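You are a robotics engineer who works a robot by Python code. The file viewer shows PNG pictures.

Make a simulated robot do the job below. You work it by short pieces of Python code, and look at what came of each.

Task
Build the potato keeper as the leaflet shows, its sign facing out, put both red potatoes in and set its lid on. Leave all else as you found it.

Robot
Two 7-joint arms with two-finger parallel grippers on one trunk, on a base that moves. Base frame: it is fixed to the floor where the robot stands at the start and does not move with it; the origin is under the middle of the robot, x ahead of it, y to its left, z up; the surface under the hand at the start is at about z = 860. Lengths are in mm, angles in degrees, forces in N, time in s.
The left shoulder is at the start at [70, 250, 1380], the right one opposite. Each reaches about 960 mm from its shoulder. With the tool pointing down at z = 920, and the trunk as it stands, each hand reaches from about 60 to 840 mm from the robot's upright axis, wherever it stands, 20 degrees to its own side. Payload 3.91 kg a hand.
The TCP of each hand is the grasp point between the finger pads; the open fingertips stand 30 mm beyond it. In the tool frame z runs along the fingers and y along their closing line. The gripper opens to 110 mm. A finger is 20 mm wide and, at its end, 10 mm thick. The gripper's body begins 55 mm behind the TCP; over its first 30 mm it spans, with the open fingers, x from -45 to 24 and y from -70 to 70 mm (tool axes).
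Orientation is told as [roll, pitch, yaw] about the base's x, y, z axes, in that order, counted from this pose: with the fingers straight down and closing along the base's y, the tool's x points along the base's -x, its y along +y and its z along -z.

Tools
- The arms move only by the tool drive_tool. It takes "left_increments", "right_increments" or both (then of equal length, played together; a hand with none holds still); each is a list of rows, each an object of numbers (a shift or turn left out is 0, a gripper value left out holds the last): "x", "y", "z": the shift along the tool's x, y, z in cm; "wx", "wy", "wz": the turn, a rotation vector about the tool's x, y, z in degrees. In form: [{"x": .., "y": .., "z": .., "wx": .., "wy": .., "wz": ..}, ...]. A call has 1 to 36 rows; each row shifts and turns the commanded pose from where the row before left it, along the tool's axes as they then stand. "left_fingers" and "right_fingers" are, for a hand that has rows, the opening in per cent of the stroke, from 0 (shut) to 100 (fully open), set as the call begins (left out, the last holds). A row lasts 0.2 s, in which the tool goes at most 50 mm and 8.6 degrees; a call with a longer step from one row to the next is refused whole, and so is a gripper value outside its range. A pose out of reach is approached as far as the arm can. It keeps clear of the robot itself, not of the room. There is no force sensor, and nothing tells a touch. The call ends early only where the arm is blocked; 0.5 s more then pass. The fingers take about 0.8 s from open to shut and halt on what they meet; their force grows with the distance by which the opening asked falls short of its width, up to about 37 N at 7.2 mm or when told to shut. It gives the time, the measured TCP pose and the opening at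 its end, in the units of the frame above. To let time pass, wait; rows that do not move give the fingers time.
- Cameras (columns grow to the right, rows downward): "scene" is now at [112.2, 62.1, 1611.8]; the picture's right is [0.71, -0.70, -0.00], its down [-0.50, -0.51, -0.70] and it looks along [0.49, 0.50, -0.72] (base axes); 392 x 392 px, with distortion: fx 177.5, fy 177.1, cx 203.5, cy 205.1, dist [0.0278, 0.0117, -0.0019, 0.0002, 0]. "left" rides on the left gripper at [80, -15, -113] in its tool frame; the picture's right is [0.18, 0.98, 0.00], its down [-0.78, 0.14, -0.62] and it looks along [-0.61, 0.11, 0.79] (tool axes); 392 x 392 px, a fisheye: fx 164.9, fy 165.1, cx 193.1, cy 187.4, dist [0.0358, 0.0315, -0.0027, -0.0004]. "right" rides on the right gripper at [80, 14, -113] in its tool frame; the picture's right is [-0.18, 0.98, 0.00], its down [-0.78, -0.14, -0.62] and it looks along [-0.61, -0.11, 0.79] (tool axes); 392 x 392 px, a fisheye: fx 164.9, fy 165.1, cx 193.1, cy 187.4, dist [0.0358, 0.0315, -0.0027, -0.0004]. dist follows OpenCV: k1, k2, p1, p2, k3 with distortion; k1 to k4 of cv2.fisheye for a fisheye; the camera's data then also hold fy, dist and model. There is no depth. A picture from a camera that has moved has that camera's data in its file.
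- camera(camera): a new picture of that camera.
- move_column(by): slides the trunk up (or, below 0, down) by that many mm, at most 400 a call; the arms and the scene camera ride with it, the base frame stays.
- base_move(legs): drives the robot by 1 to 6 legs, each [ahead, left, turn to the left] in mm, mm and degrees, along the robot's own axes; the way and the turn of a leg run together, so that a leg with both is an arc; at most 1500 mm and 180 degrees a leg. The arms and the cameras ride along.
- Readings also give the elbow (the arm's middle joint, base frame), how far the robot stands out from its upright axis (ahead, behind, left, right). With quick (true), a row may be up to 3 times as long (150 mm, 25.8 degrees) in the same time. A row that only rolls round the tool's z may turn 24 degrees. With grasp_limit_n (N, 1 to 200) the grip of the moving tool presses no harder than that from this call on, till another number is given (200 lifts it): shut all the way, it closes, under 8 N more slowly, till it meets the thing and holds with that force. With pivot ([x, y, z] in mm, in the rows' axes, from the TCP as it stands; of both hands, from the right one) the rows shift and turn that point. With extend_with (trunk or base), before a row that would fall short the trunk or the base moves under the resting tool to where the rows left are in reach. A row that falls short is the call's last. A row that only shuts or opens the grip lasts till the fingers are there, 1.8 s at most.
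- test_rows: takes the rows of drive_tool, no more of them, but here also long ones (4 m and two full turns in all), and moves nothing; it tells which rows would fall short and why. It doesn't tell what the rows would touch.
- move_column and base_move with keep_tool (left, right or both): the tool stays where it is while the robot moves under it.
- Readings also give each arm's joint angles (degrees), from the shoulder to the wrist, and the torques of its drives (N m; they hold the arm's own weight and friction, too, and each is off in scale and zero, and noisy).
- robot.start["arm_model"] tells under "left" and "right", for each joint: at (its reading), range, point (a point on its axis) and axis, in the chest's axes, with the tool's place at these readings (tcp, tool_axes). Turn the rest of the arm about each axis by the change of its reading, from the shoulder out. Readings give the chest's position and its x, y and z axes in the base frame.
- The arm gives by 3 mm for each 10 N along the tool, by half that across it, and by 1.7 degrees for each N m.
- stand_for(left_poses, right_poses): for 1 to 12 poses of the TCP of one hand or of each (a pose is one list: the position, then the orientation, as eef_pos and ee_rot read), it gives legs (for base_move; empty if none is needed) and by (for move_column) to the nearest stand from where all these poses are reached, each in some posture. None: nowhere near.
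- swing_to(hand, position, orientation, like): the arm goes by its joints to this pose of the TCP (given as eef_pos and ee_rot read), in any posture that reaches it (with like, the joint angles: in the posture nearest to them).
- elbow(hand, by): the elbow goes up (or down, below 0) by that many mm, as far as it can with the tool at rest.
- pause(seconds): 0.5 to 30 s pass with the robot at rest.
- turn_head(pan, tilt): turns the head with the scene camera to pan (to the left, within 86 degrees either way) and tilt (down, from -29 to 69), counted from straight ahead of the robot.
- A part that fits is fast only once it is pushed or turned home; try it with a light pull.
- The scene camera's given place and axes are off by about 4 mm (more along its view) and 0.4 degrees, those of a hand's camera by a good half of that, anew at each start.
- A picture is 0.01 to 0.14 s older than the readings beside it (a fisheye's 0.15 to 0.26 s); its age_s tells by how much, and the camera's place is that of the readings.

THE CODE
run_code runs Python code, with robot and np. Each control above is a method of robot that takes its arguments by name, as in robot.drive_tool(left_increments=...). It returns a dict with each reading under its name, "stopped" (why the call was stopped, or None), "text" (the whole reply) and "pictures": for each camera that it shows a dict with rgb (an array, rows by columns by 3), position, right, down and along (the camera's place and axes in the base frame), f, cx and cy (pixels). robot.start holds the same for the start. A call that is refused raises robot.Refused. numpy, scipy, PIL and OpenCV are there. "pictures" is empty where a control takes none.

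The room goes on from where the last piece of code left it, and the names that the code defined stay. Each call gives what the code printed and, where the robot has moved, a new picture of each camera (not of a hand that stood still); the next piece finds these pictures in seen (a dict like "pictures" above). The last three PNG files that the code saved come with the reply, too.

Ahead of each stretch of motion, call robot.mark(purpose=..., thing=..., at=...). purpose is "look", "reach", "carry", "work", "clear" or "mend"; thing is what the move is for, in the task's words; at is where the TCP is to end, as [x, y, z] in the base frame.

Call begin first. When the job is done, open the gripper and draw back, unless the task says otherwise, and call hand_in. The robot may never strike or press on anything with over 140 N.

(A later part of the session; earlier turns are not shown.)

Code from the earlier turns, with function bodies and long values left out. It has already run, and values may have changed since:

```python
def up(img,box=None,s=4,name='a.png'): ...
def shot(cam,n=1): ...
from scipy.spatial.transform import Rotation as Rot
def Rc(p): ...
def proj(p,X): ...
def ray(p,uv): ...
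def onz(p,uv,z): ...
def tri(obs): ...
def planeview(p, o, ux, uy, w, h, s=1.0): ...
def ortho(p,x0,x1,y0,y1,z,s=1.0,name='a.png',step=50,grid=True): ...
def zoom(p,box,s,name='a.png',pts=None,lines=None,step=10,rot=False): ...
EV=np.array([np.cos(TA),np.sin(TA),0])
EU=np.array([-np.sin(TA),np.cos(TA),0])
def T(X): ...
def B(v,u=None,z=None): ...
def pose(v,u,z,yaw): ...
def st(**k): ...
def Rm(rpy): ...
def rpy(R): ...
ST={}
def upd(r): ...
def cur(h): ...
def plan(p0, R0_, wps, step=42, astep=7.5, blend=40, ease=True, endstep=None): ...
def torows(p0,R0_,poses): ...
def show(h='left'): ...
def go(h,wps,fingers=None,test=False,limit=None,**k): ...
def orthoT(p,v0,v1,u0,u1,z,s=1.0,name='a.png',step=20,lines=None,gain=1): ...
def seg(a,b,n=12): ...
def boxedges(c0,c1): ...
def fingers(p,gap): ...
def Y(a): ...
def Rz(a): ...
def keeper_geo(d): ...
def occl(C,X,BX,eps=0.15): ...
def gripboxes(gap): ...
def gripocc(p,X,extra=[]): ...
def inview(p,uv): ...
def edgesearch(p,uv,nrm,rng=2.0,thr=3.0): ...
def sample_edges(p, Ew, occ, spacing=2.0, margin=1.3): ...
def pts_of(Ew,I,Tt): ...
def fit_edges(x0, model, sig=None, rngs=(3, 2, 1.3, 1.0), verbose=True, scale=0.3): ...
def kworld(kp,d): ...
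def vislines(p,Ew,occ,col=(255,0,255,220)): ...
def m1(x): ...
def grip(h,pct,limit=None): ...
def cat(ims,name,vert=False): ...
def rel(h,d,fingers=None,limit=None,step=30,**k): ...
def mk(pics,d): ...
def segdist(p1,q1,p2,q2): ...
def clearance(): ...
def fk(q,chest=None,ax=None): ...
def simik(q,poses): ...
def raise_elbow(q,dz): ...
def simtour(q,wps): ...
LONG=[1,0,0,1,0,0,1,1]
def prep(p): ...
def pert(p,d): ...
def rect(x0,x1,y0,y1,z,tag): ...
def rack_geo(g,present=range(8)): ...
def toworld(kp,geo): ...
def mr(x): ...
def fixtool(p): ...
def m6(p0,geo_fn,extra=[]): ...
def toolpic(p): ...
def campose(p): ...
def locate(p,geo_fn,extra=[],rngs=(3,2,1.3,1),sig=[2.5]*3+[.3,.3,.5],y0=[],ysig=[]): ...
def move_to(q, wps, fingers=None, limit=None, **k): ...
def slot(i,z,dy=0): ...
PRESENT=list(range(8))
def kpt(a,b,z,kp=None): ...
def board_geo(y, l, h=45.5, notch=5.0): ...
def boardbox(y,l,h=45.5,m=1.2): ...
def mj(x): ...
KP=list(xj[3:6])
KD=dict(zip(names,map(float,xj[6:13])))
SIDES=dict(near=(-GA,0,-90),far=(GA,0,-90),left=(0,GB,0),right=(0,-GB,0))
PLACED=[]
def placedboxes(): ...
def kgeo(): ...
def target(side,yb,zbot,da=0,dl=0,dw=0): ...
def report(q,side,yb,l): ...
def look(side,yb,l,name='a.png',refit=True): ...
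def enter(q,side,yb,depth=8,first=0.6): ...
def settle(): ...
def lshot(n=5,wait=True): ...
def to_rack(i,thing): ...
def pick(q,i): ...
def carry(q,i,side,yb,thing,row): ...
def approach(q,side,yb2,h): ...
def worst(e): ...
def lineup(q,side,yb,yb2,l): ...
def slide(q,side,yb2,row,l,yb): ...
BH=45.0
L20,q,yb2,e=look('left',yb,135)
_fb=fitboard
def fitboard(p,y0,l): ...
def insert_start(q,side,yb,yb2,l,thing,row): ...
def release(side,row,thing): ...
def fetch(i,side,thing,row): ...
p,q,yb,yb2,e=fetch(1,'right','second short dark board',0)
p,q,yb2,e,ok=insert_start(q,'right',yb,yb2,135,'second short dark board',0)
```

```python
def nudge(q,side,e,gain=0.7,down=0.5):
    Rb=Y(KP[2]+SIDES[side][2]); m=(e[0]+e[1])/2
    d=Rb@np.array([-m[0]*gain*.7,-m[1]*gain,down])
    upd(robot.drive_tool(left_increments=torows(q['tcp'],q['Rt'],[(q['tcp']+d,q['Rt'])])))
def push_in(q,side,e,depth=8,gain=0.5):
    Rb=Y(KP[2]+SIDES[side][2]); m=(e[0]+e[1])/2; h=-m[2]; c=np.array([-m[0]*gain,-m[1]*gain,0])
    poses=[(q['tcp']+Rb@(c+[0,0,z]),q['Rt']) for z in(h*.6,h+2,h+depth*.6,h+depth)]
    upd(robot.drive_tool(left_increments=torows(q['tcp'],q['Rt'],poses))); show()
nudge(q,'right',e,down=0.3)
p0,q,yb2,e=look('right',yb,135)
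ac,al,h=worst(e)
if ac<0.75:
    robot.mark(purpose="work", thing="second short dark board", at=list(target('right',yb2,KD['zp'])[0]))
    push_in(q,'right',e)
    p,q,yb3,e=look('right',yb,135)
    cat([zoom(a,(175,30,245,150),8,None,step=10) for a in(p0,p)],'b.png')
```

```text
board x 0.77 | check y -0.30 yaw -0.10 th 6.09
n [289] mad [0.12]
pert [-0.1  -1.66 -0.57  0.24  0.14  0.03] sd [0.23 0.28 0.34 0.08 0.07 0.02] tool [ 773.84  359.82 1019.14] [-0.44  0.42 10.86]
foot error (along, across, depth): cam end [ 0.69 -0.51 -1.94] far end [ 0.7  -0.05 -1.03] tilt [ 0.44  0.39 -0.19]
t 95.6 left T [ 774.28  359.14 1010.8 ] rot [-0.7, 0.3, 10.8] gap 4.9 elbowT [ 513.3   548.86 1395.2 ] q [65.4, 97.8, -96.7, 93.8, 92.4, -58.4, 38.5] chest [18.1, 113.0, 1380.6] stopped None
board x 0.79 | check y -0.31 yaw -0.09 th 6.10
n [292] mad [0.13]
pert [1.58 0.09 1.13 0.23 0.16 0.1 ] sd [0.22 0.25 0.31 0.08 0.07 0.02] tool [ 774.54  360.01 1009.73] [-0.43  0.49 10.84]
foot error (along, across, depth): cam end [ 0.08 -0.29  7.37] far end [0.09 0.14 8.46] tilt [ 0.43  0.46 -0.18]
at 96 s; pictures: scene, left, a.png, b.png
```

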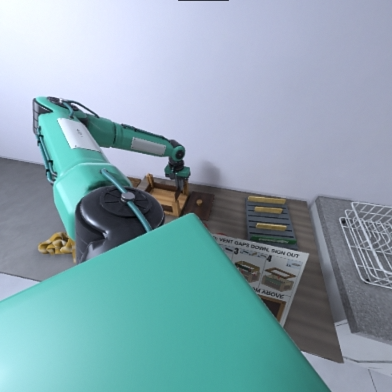

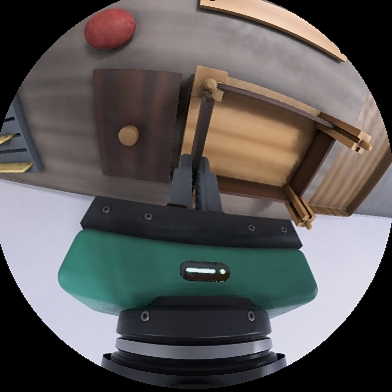

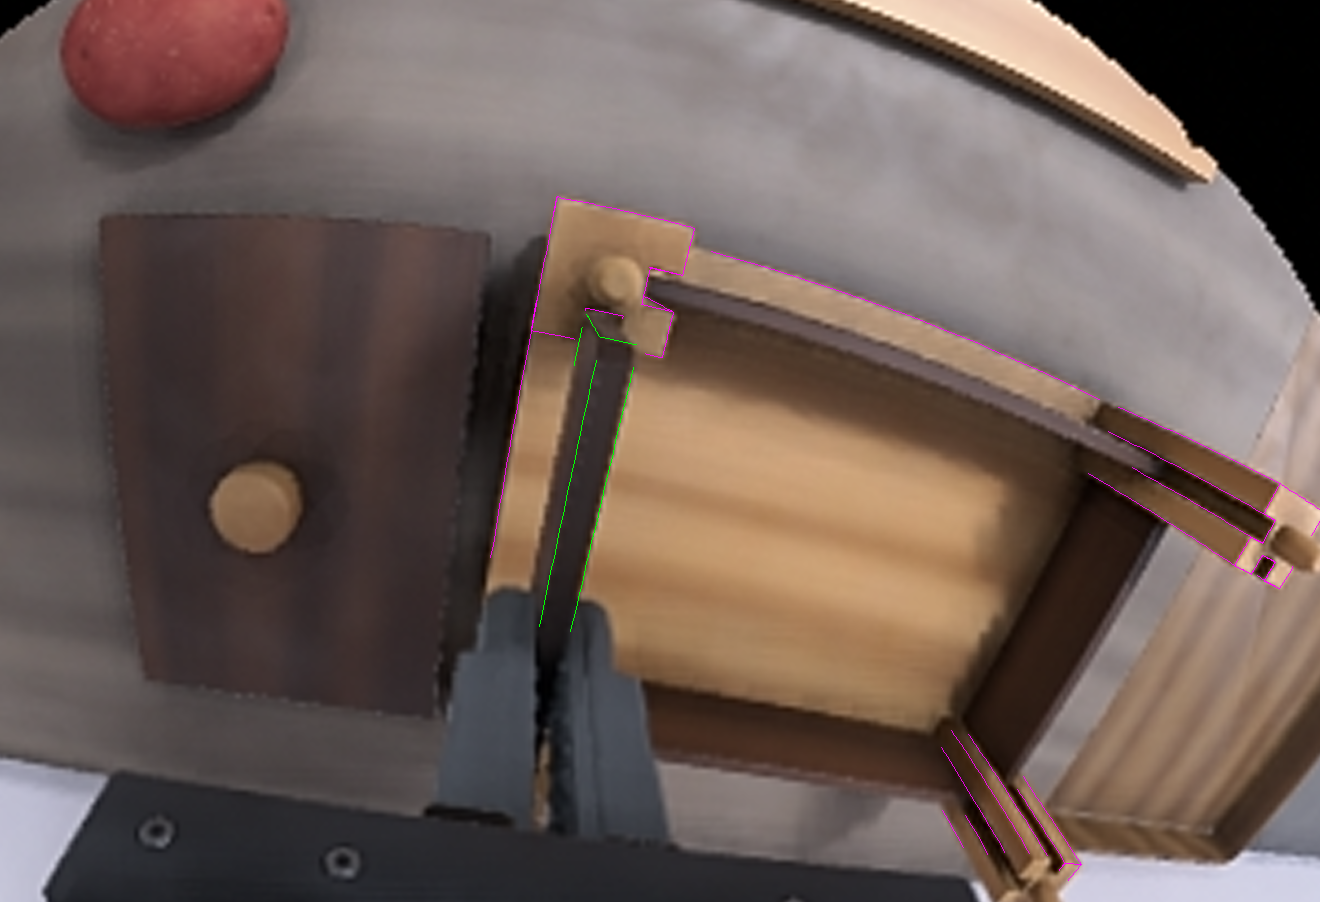

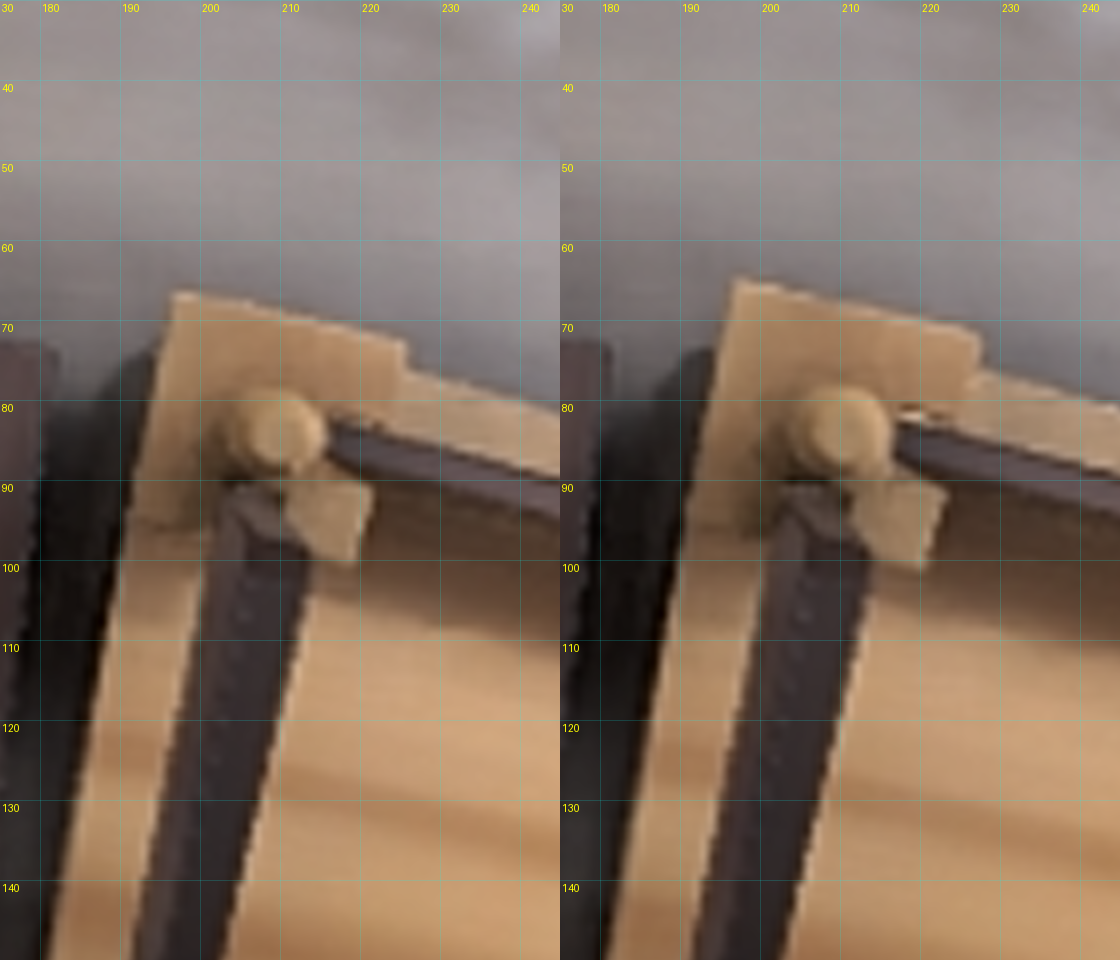

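```python
p,q,yb3,e=slide(q,'right',yb2,0,135,yb)
zoom(p,(0,0,392,230),3.2,'c.png',step=0)
assert min(e[0][2],e[1][2])>89
release('right',0,'second short dark board')
p,q,yb,yb2,e=fetch(0,'near','green sign',1)
L22=p
zoom(p,(170,25,250,165),8,'b.png',step=0)
```

```text
t 97.8 left T [773.64 359.48 927.4 ] rot [-0.1, -0.2, 10.5] gap 4.9 elbowT [ 550.33  517.29 1368.1 ] q [58.8, 90.5, -101.9, 87.1, 93.0, -46.8, 38.7] chest [18.6, 112.7, 1380.7] stopped None
[5.7, 13.54, 7.15, -0.63, -0.22, 0.03, 0.2]
board x -0.12 | check y -0.24 yaw 0.18 th 5.74
n [247] mad [0.15]
pert [-0.12 -0.41 -0.25  0.18  0.07  0.09] sd [0.09 0.11 0.11 0.07 0.07 0.02] tool [773.85 360.33 926.61] [ 0.08 -0.17 10.51]
foot error (along, across, depth): cam end [-0.27  0.87 91.28] far end [-0.27  0.52 90.82] tilt [-0.08 -0.2   0.15]
t 99.1 left T [774.32 359.85 925.8 ] rot [-0.1, -0.2, 10.5] gap 23.7 elbowT [ 550.33  517.29 1368.1 ] q [58.8, 90.5, -101.9, 87.0, 93.1, -46.7, 38.7] chest [18.5, 112.9, 1380.6] stopped None
t 103.9 left T [ 638.5  -127.48  946.6 ] rot [0.1, -0.3, -71.1] gap 23.7 elbowT [ 642.93  227.43 1260.9 ] q [67.5, 42.6, -93.8, 89.5, 72.6, -70.9, 12.2] chest [19.0, 111.0, 1381.1] stopped None
leaflet top to upper arm axis 178, forearm axis 172 shoulder [ 259.44  236.49 1382.07]
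n [440] mad [0.11]
pert [-0.94 -1.68 -0.65  0.04  0.07  0.46] sd [0.14 0.26 0.24 0.06 0.06 0.04] tool [ 638.19 -129.02  945.67] [  0.02  -0.29 -70.69]
slot in tool [ 2.04  1.46 30.66]
t 105.2 left T [ 641.03 -125.03  914.5 ] rot [0.0, 0.4, -71.6] gap 23.7 elbowT [ 637.87  218.45 1249.8 ] q [65.1, 41.2, -94.2, 86.2, 71.6, -68.8, 10.4] chest [19.1, 111.0, 1381.1] stopped None
t 105.8 left T [ 640.07 -126.27  914.9 ] rot [0.0, 0.4, -71.6] gap 4.7 elbowT [ 637.87  218.45 1249.8 ] q [65.1, 41.2, -94.2, 86.0, 71.6, -68.8, 10.3] chest [18.9, 111.0, 1381.1] stopped None
n [388] mad [0.11]
pert [-1.28 -1.67 -1.15 -0.3   0.03  0.26] sd [0.09 0.25 0.2  0.07 0.05 0.06] tool [ 639.29 -126.44  914.73] [ -0.17   0.2  -71.34]
board top centre in tool [-0.54  0.04  6.23] tilt [-0.17 -0.2  -0.14]
t 110.2 left T [ 703.21  469.41 1036.9 ] rot [0.3, 0.4, -79.2] gap 4.7 elbowT [ 419.07  602.46 1427.1 ] q [69.6, 114.4, -103.3, 101.5, 92.1, -57.0, -60.9] chest [18.4, 112.4, 1381.1] stopped None
leaflet top to upper arm axis 315, forearm axis 308 shoulder [ 259.1   238.   1381.89]
board x 0.06 | check y -0.62 yaw 0.07 th 6.93
n [276] mad [0.14]
pert [-0.15 -0.53  1.12  0.11 -0.2   0.09] sd [0.39 0.28 0.34 0.08 0.11 0.03] tool [ 703.59  468.64 1038.52] [  0.25   0.41 -79.81]
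foot error (along, across, depth): cam end [  2.03   5.58 -21.33] far end [  2.03   3.97 -20.63] tilt [-0.25  0.21  0.48]
at 111 s; pictures: scene, left, c.png, a.png, b.png
```

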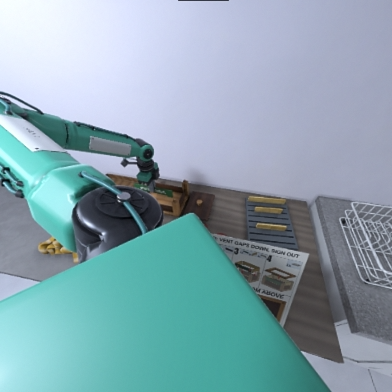

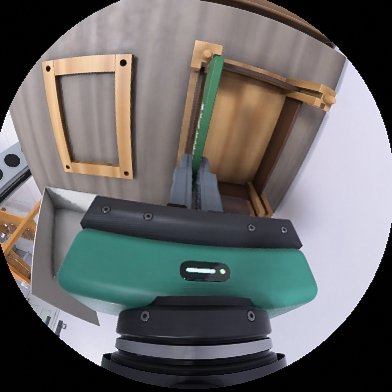

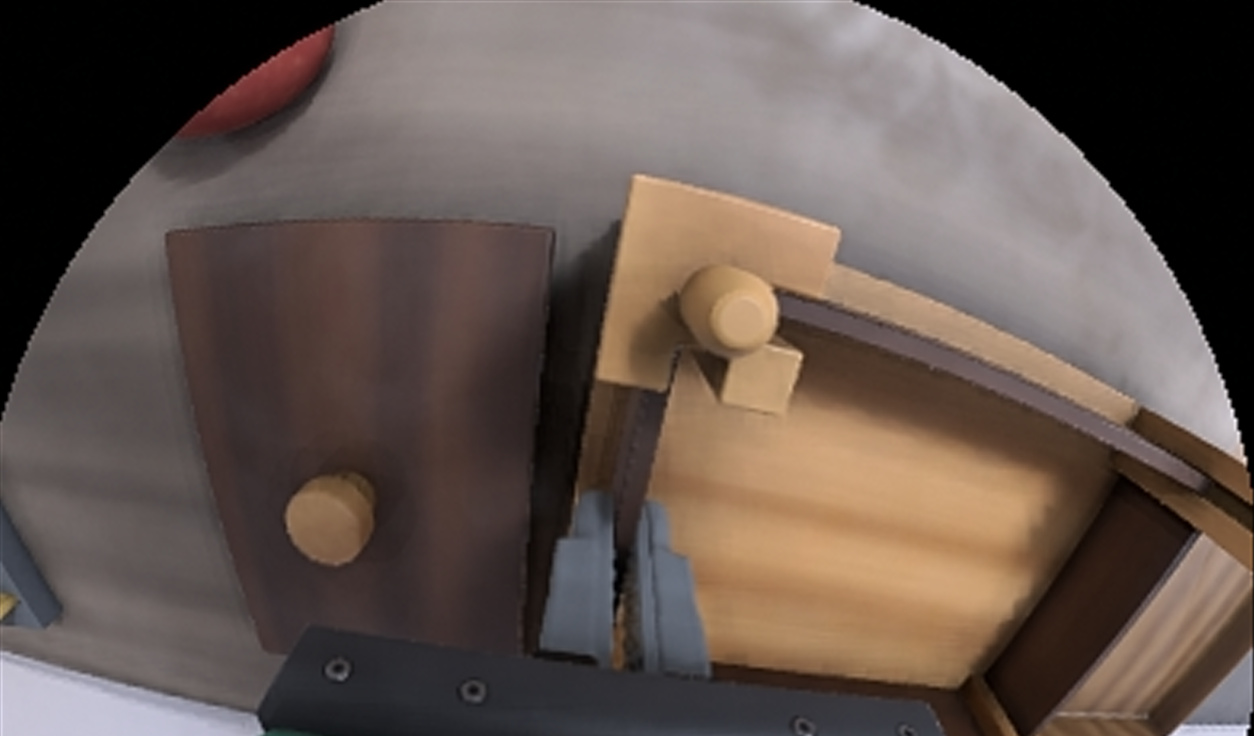

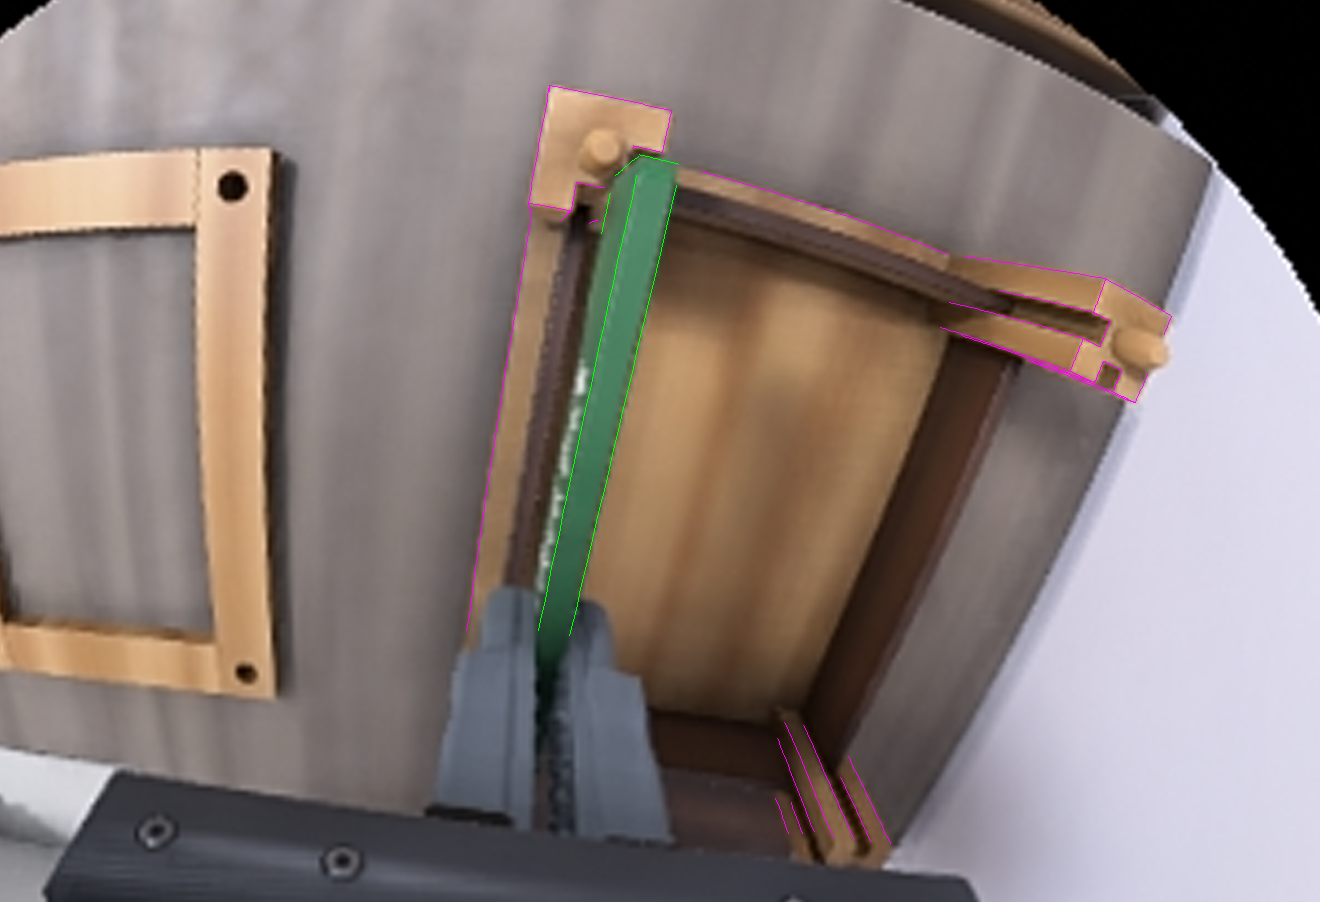

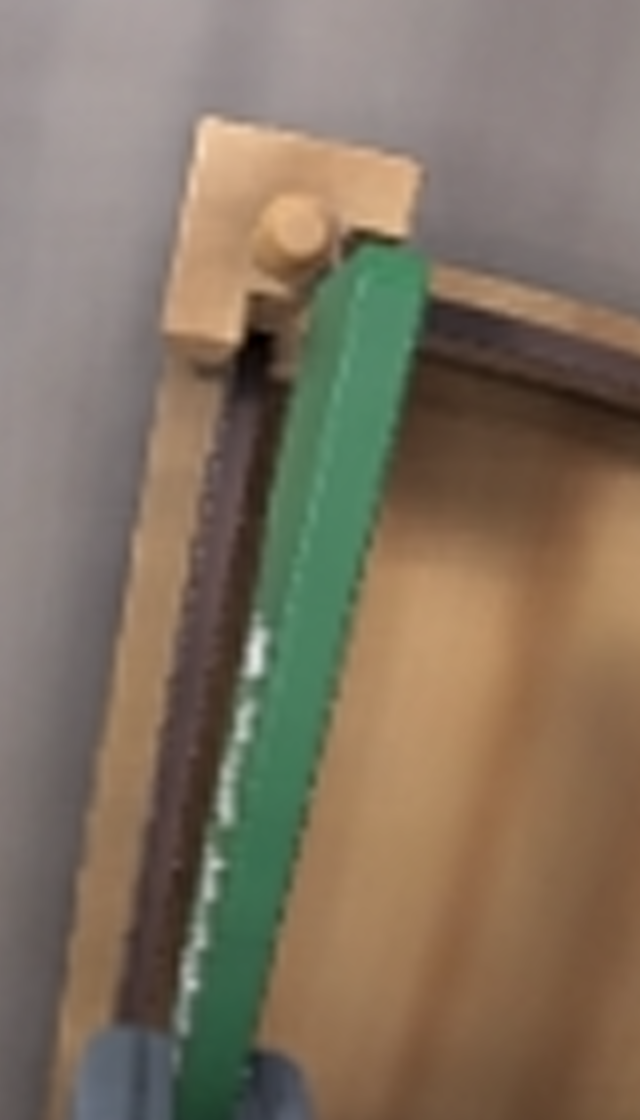

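```python
def nudge(q,side,e,gain=0.8,down=0.5,yawfix=0):
    Rb=Y(KP[2]+SIDES[side][2]); m=(e[0]+e[1])/2
    d=Rb@np.array([-m[0]*gain*.8,-m[1]*gain,down]); R=q['Rt']@Rot.from_rotvec([0,0,yawfix]).as_matrix()
    upd(robot.drive_tool(left_increments=torows(q['tcp'],q['Rt'],[(q['tcp']+d,R)])))
def insert_start(q,side,yb,yb2,l,thing,row,first=True,e=None):
    if first:
        approach(q,side,yb2,4.5); p,q,yb2,e=look(side,yb,l)
    for it in range(4):
        ac,al,h=worst(e)
        if ac<0.7 and al<1.1: break
        dy=e[0][1]-e[1][1]
        nudge(q,side,e,down=float(np.clip(h-2,0,2)),yawfix=(-dy/l*.7 if abs(dy)>0.95 else 0))
        p,q,yb2,e=look(side,yb,l)
    ac,al,h=worst(e)
    if not(ac<0.75 and al<1.2): print('NOT LINED UP'); return p,q,yb2,e,False
    robot.mark(purpose="work", thing=thing, at=list(target(side,yb2,KD['zp']+row*BH)[0]))
    push_in(q,side,e); p0=p
    p,q,yb3,e=look(side,yb,l)
    cat([zoom(a,(175,30,245,150),8,None,step=10) for a in(p0,p)],'b.png')
    return p,q,yb2,e,True
p,q,yb2,e,ok=insert_start(q,'near',yb,yb2,195,'green sign',1)
```

```text
board x 0.00 | check y -1.44 yaw 0.74 th 5.95
n [295] mad [0.16]
pert [ 0.74  0.79  1.43  0.1  -0.28 -0.07] sd [0.31 0.25 0.31 0.07 0.09 0.04] tool [ 699.29  467.11 1021.87] [  0.23  -0.13 -79.26]
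foot error (along, across, depth): cam end [-0.07  0.36 -3.77] far end [-0.07  0.61 -4.9 ] tilt [-0.23 -0.33 -0.07]
t 114.1 left T [ 699.09  467.68 1008.  ] rot [-0.1, -0.1, -79.3] gap 4.7 elbowT [ 428.7   598.09 1422.3 ] q [71.0, 112.3, -108.8, 100.2, 91.3, -52.8, -60.2] chest [18.3, 113.8, 1384.5] stopped None
board x 0.12 | check y -1.01 yaw 0.31 th 6.36
n [297] mad [0.18]
pert [-0.9   0.04  0.29  0.02 -0.09 -0.  ] sd [0.29 0.23 0.29 0.07 0.09 0.04] tool [ 698.73  466.99 1008.33] [  0.17   0.01 -79.29]
foot error (along, across, depth): cam end [-0.01 -0.22  9.54] far end [-0.01 -0.04  8.88] tilt [-0.17 -0.19 -0.05]
at 115 s; pictures: scene, left, a.png, b.png
```

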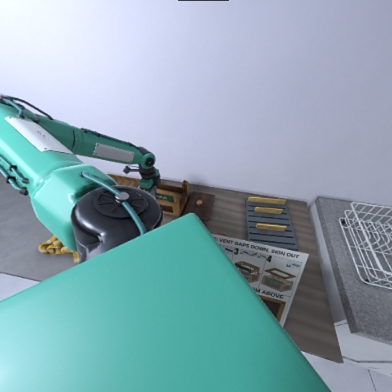

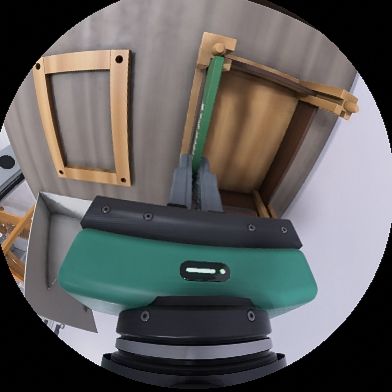

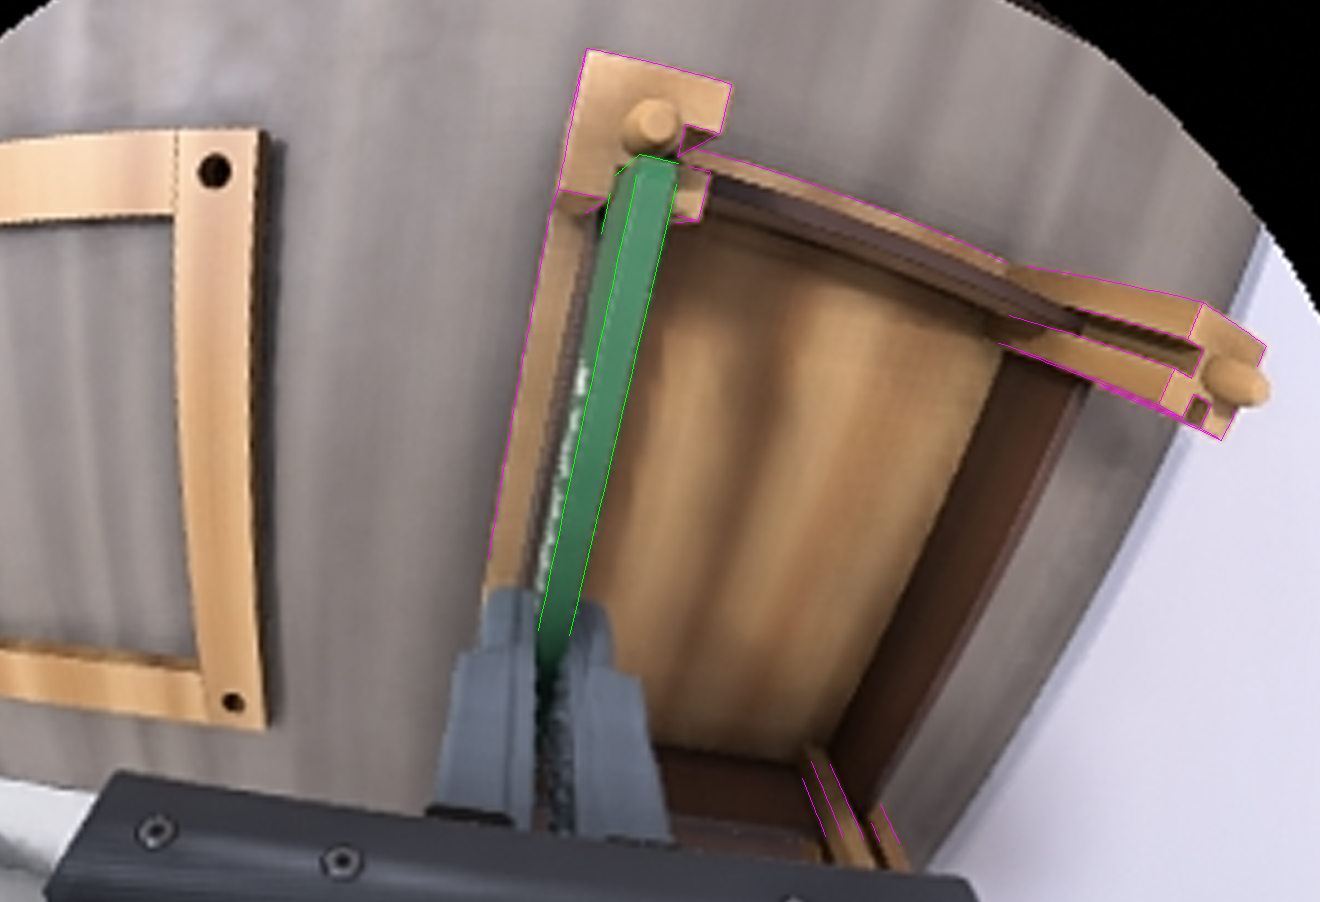

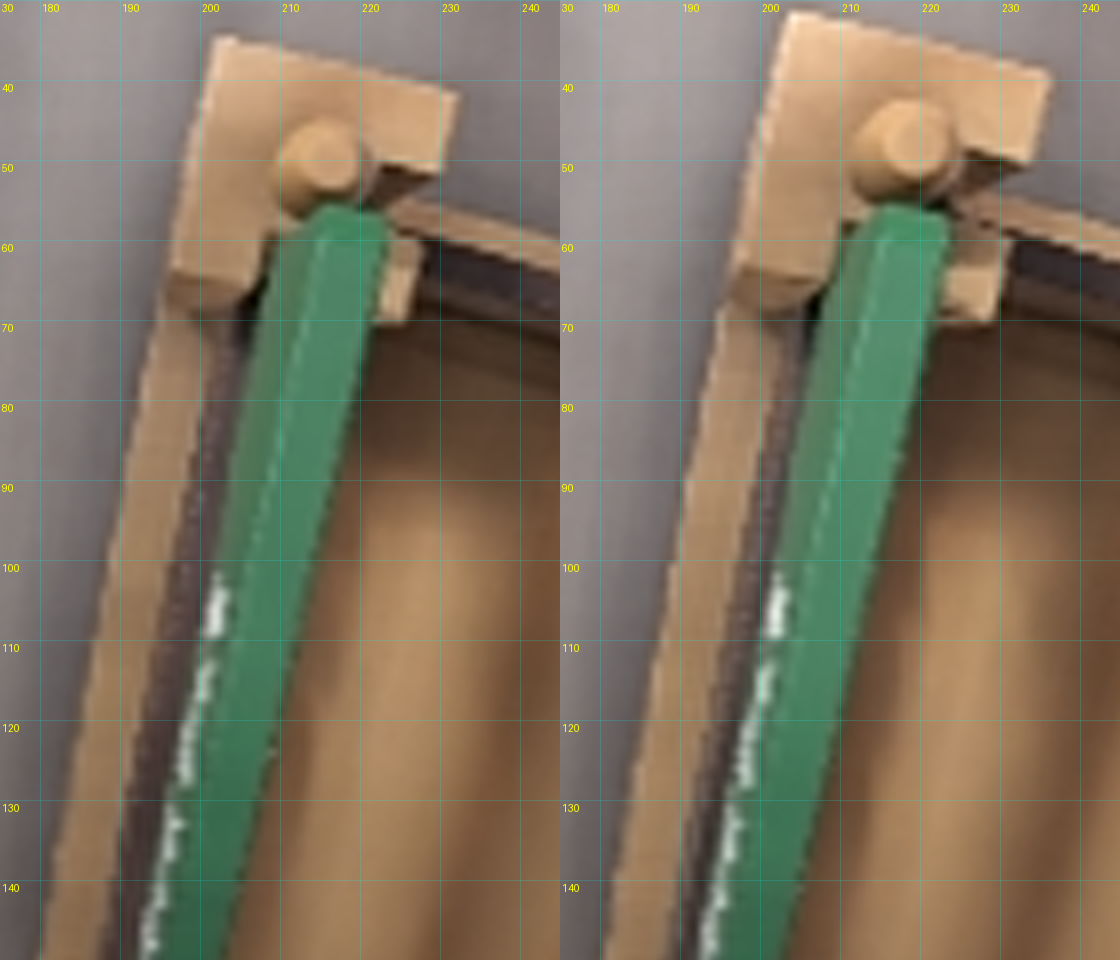

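```python
p,q,yb3,e=slide(q,'near',yb2,1,195,yb)
zoom(p,(0,0,392,230),3.2,'c.png',step=0)
assert min(e[0][2],e[1][2])>44
BIAS=dict(near=(4,2),far=(4,2),left=(1,2),right=(2.5,0))
def carry(q,i,side,yb,thing,row):
    PRESENT.remove(i)
    t1,R1_=target(side,yb,KD['zt']+17); tf,_=target(side,yb,KD['zp']+row*BH); t1=t1-B(BIAS[side][0],BIAS[side][1],0)
    robot.mark(purpose="carry", thing=thing, at=list(tf))
    zt_=t1[2]+22; p0=q['tcp']; back=-25*EV if i==7 else 0*EV
    wps=[(p0+[0,0,60],q['Rt']),(np.r_[p0[:2],zt_]+90*EU+back,q['Rt']),(np.r_[t1[:2],zt_],R1_),(t1,R1_)]
    move_to(q,wps,blend=[25,50,10]); clearance()
release('near',1,'green sign')
p,q,yb,yb2,e=fetch(2,'left','short light board',1)
L23=p
```

```text
t 115.8 left T [699.11 466.25 969.8 ] rot [-0.2, 0.1, -79.2] gap 4.7 elbowT [ 456.08  589.66 1414.  ] q [69.9, 108.4, -113.4, 97.2, 91.7, -47.2, -59.7] chest [18.5, 113.5, 1384.4] stopped None
[0.02, 8.21, 7.44, -0.06, -0.08, 0.07, 0.0]
board x 0.09 | check y -0.64 yaw -0.09 th 6.74
n [321] mad [0.15]
pert [ 0.61  0.76  0.55 -0.09 -0.14 -0.03] sd [0.14 0.14 0.18 0.06 0.06 0.03] tool [699.6  466.85 971.38] [ -0.05   0.18 -79.39]
foot error (along, across, depth): cam end [ 0.    0.63 46.19] far end [ 0.    0.46 46.12] tilt [ 0.05 -0.02  0.05]
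t 116.8 left T [699.33 464.78 971.1 ] rot [-0.2, 0.3, -79.4] gap 23.6 elbowT [ 455.18  590.25 1412.3 ] q [69.9, 108.2, -113.4, 97.1, 91.7, -47.3, -59.7] chest [18.6, 113.4, 1384.4] stopped None
t 121.7 left T [ 709.88 -118.29  950.1 ] rot [-0.1, -0.2, -71.3] gap 23.6 elbowT [ 647.58  226.19 1272.9 ] q [69.4, 43.2, -94.0, 79.4, 77.8, -69.3, 0.5] chest [18.8, 112.0, 1382.4] stopped None
leaflet top to upper arm axis 187, forearm axis 225 shoulder [ 259.44  237.51 1383.34]
n [481] mad [0.11]
pert [-0.27 -2.65 -1.44  0.06 -0.02  0.59] sd [0.15 0.23 0.11 0.06 0.04 0.03] tool [ 710.01 -118.57  947.57] [  0.01  -0.22 -70.87]
slot in tool [ 1.03  0.87 32.57]
t 123.0 left T [ 714.63 -113.94  913.3 ] rot [-0.2, -0.1, -71.3] gap 23.6 elbowT [ 640.91  218.86 1258.5 ] q [67.2, 41.6, -95.5, 75.6, 77.7, -65.8, -1.0] chest [20.1, 110.2, 1383.3] stopped None
t 123.6 left T [ 712.51 -113.82  914.6 ] rot [0.0, 0.0, -71.3] gap 4.6 elbowT [ 640.91  218.86 1258.5 ] q [67.2, 41.6, -95.5, 75.7, 77.6, -65.9, -0.9] chest [19.7, 110.2, 1383.3] stopped None
n [417] mad [0.16]
pert [-0.63 -2.4  -2.02  0.11 -0.25  0.37] sd [0.14 0.2  0.11 0.07 0.05 0.03] tool [ 711.23 -115.09  912.89] [  0.11  -0.06 -70.96]
board top centre in tool [-2.37 -0.8   4.39] tilt [0.11 0.06 0.24]
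t 128.5 left T [ 777.58  572.64 1037.  ] rot [0.3, 0.0, 10.6] gap 4.6 elbowT [ 452.93  589.17 1407.2 ] q [74.2, 108.7, -107.2, 75.7, 104.0, -60.4, 6.0] chest [18.1, 114.0, 1380.7] stopped None
leaflet top to upper arm axis 305, forearm axis 379 shoulder [ 259.12  239.63 1381.49]
board x -1.68 | check y -0.26 yaw 0.03 th 5.99
n [260] mad [0.15]
pert [ 0.12 -0.26  0.49  0.17  0.07  0.14] sd [0.3  0.6  0.54 0.17 0.08 0.02] tool [ 779.48  573.9  1036.95] [ 0.44  0.18 10.44]
foot error (along, across, depth): cam end [ -4.94   2.54 -21.53] far end [ -4.94   2.01 -20.97] tilt [-0.44  0.24  0.23]
at 129 s; pictures: scene, left, c.png, a.png
```

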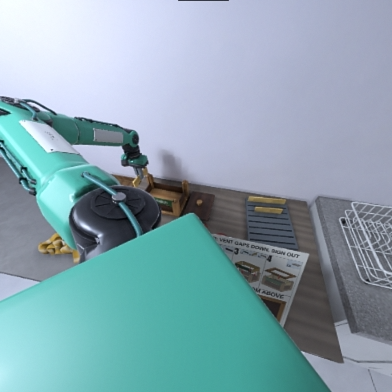

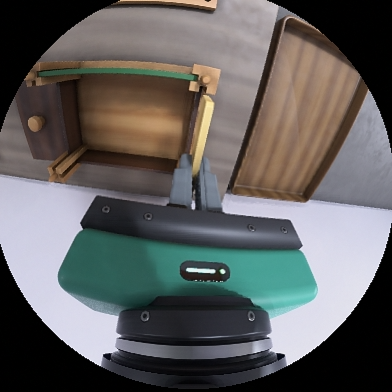

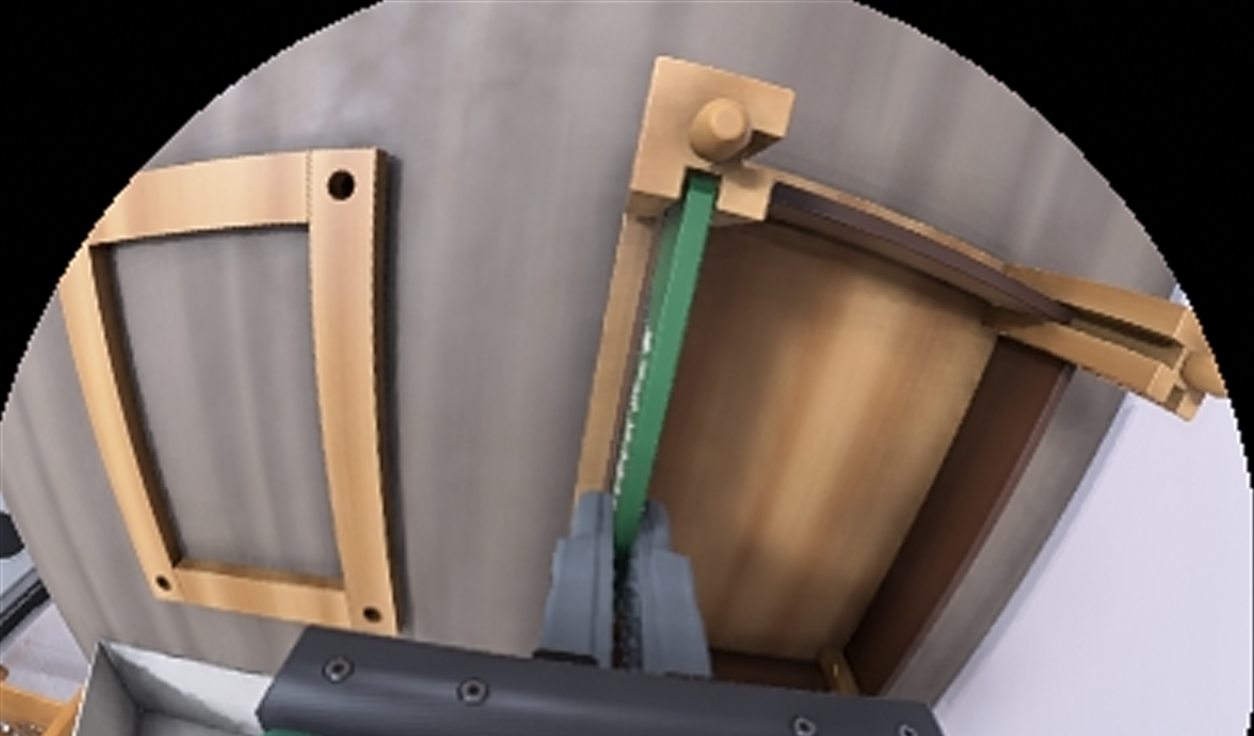

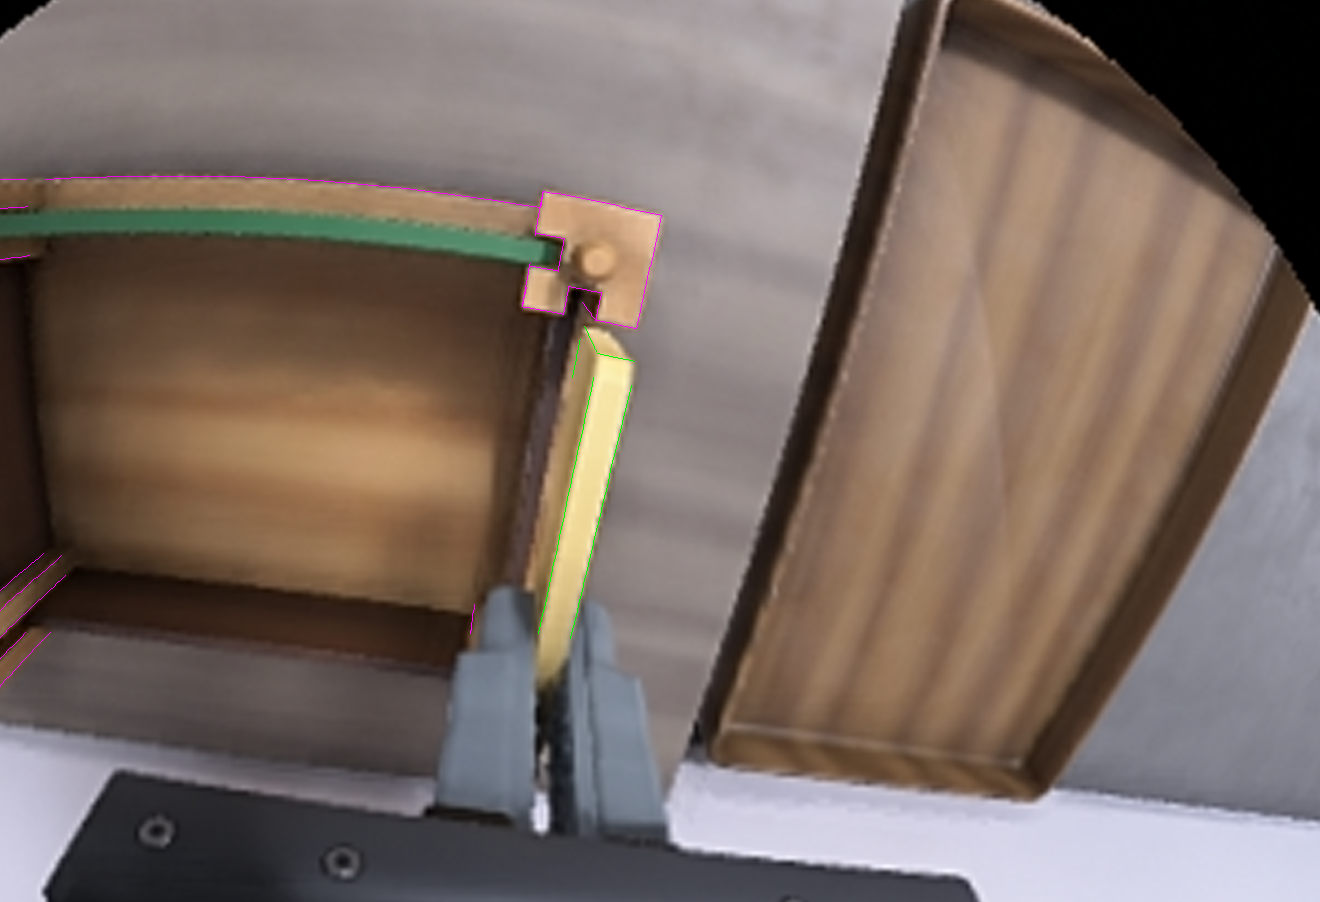

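```python
p,q,yb2,e,ok=insert_start(q,'left',yb,yb2,135,'short light board',1)
```

```text
board x -1.81 | check y -0.25 yaw 0.00 th 5.99
n [261] mad [0.15]
pert [ 1.06 -0.52  1.39 -0.02  0.18 -0.01] sd [0.25 0.52 0.47 0.15 0.07 0.02] tool [ 774.14  569.02 1020.47] [-0.15  0.2  10.43]
foot error (along, across, depth): cam end [ 0.3  -2.9  -5.06] far end [ 0.3  -3.45 -4.46] tilt [0.15 0.26 0.24]
board x -1.77 | check y -0.25 yaw 0.01 th 5.99
n [258] mad [0.14]
pert [ 0.73 -1.    1.1   0.08  0.04  0.14] sd [0.24 0.5  0.47 0.15 0.07 0.02] tool [ 773.99  571.48 1018.95] [-0.08  0.09 10.41]
foot error (along, across, depth): cam end [ 0.41 -0.36 -3.42] far end [ 0.41 -0.96 -3.07] tilt [0.08 0.15 0.25]
board x -1.69 | check y -0.24 yaw 0.00 th 5.98
n [259] mad [0.15]
pert [ 0.27 -0.26  2.47  0.01  0.17  0.03] sd [0.25 0.49 0.48 0.15 0.07 0.02] tool [ 774.63  572.23 1017.63] [-0.16  0.14 10.4 ]
foot error (along, across, depth): cam end [-0.14  0.34 -2.16] far end [-0.14 -0.28 -1.7 ] tilt [0.16 0.19 0.26]
t 134.2 left T [ 773.36  571.44 1006.3 ] rot [-0.2, 0.2, 10.5] gap 4.6 elbowT [ 463.95  582.58 1401.8 ] q [74.2, 106.8, -112.2, 74.6, 106.9, -55.7, 4.8] chest [18.4, 113.9, 1380.7] stopped None
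board x -1.64 | check y -0.23 yaw -0.03 th 5.98
n [262] mad [0.14]
pert [-0.75 -0.52  1.52  0.02  0.04  0.09] sd [0.24 0.42 0.46 0.14 0.08 0.02] tool [ 774.3   572.71 1007.01] [-0.16  0.12 10.45]
foot error (along, across, depth): cam end [0.2  0.76 8.48] far end [0.2  0.26 8.9 ] tilt [0.16 0.18 0.21]
at 135 s; pictures: scene, left, a.png, b.png
```

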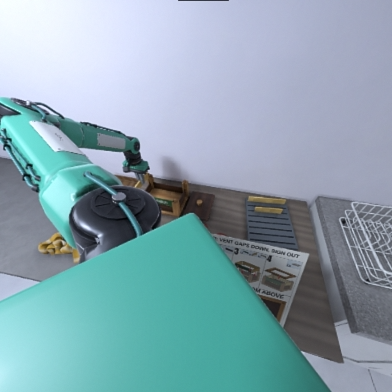

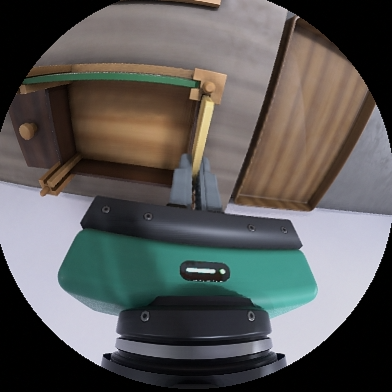

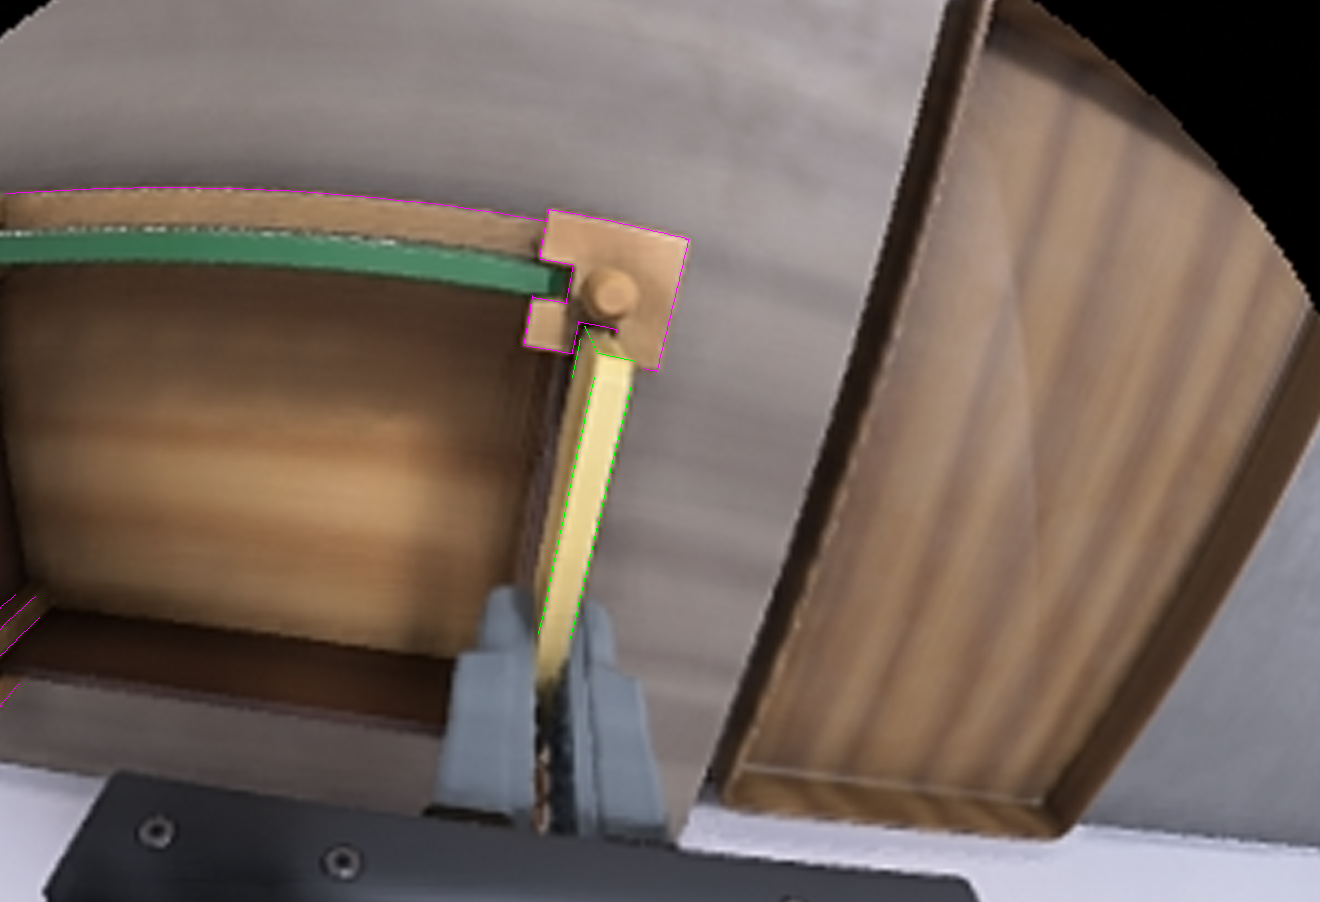

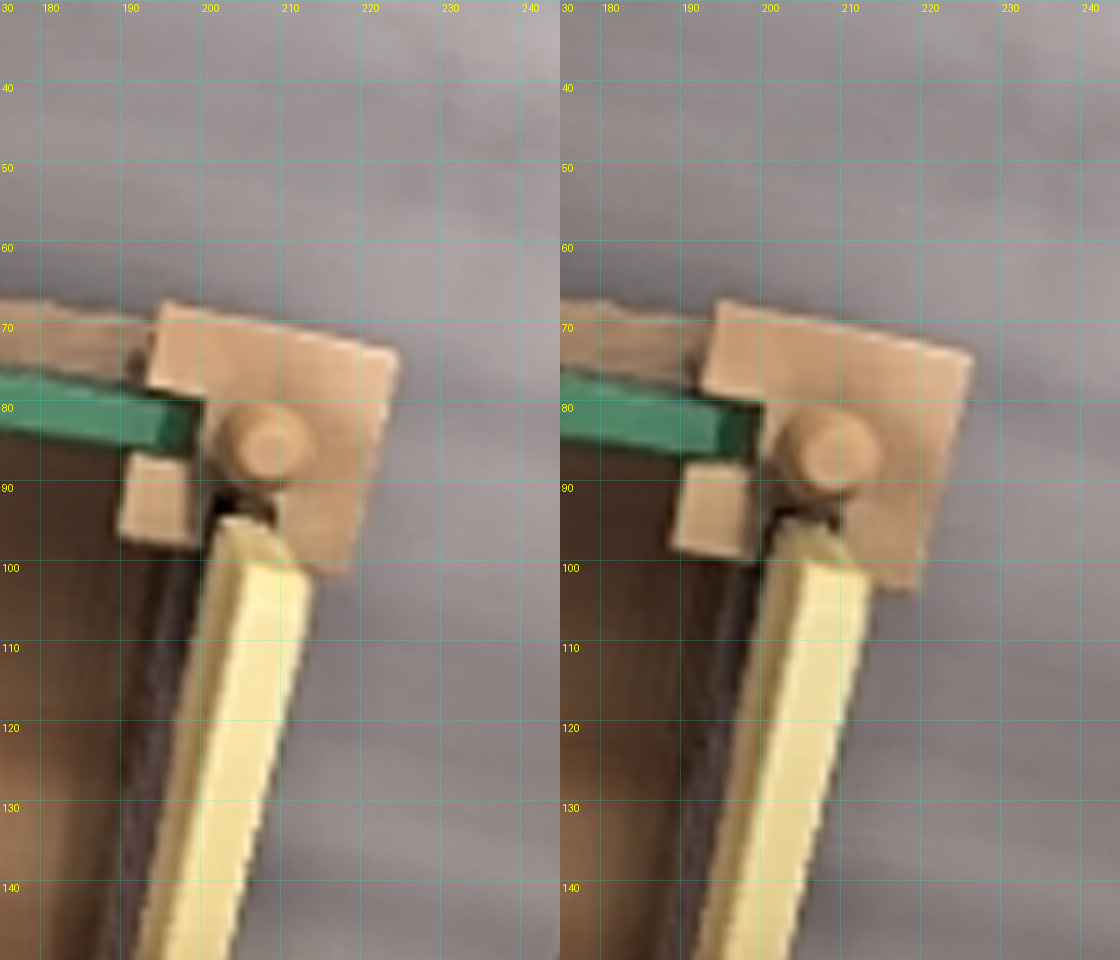

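```python
p,q,yb3,e=slide(q,'left',yb2,1,135,yb)
zoom(p,(0,0,392,230),3.2,'c.png',step=0)
assert min(e[0][2],e[1][2])>44
release('left',1,'short light board')
p,q,yb,yb2,e=fetch(5,'right','second short light board',1)
L24=p
```

```text
t 135.8 left T [774.07 571.4  969.  ] rot [0.1, 0.0, 10.9] gap 4.6 elbowT [ 482.76  575.16 1392.9 ] q [74.1, 103.1, -118.7, 71.7, 111.3, -49.9, 3.5] chest [18.0, 113.6, 1380.8] stopped None
[-0.07, 6.19, 6.66, -1.61, 0.16, 0.11, 0.02]
board x -2.12 | check y -0.27 yaw 0.08 th 5.95
n [278] mad [0.13]
pert [-0.68 -0.57  1.05 -0.04  0.15  0.1 ] sd [0.15 0.23 0.25 0.09 0.07 0.02] tool [774.19 571.43 970.63] [ 0.07  0.03 10.89]
foot error (along, across, depth): cam end [-0.02 -0.83 44.97] far end [-0.02 -0.29 45.18] tilt [-0.07  0.09 -0.23]
t 136.9 left T [774.07 569.36 968.1 ] rot [0.1, 0.1, 10.8] gap 23.8 elbowT [ 484.45  571.35 1391.5 ] q [74.0, 102.9, -118.8, 71.6, 111.4, -49.9, 3.5] chest [18.1, 113.8, 1381.6] stopped None
t 142.2 left T [ 816.72 -101.6   945.9 ] rot [0.3, -0.1, -71.4] gap 23.8 elbowT [ 647.05  200.09 1280.6 ] q [71.4, 39.8, -95.1, 58.5, 86.1, -67.6, -18.5] chest [18.5, 111.0, 1382.3] stopped None
leaflet top to upper arm axis 192, forearm axis 236 shoulder [ 258.95  236.59 1383.21]
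n [450] mad [0.13]
pert [-1.78 -2.66 -1.91  0.14 -0.05  0.43] sd [0.18 0.23 0.11 0.07 0.05 0.03] tool [ 816.67 -102.43  945.68] [  0.27  -0.08 -70.99]
slot in tool [-1.12  0.87 30.68]
t 143.6 left T [ 817.96 -105.62  917.1 ] rot [0.1, 0.1, -71.3] gap 23.8 elbowT [ 640.64  188.42 1266.5 ] q [69.6, 37.4, -96.5, 54.1, 87.5, -65.0, -20.4] chest [20.1, 110.3, 1381.3] stopped None
t 144.1 left T [ 818.06 -104.11  917.1 ] rot [0.1, 0.1, -71.3] gap 4.9 elbowT [ 642.76  185.25 1264.3 ] q [69.6, 37.3, -96.5, 53.8, 87.5, -65.1, -20.6] chest [20.2, 110.3, 1381.3] stopped None
n [382] mad [0.13]
pert [-1.22 -1.7  -1.3   0.06  0.    0.53] sd [0.15 0.18 0.09 0.06 0.05 0.03] tool [ 817.58 -104.08  915.03] [  0.01   0.05 -70.96]
board top centre in tool [0.58 0.34 6.53] tilt [ 0.01 -0.05  0.24]
t 148.8 left T [ 775.34  358.32 1035.3 ] rot [-0.2, 0.0, 10.2] gap 4.9 elbowT [ 505.45  558.59 1389.2 ] q [74.5, 99.7, -100.8, 95.6, 90.2, -63.6, 38.7] chest [18.4, 113.6, 1379.6] stopped None
leaflet top to upper arm axis 288, forearm axis 300 shoulder [ 259.36  239.16 1380.36]
board x 1.44 | check y -0.35 yaw 0.06 th 6.29
n [262] mad [0.15]
pert [ 0.1  -1.69 -1.36  0.27  0.08 -0.07] sd [0.27 0.33 0.34 0.09 0.07 0.03] tool [ 775.25  358.97 1034.55] [ 0.11  0.01 10.16]
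foot error (along, across, depth): cam end [ -0.71  -0.02 -16.67] far end [ -0.7   -1.2  -16.76] tilt [-0.11 -0.04  0.5 ]
at 149 s; pictures: scene, left, c.png, a.png
```

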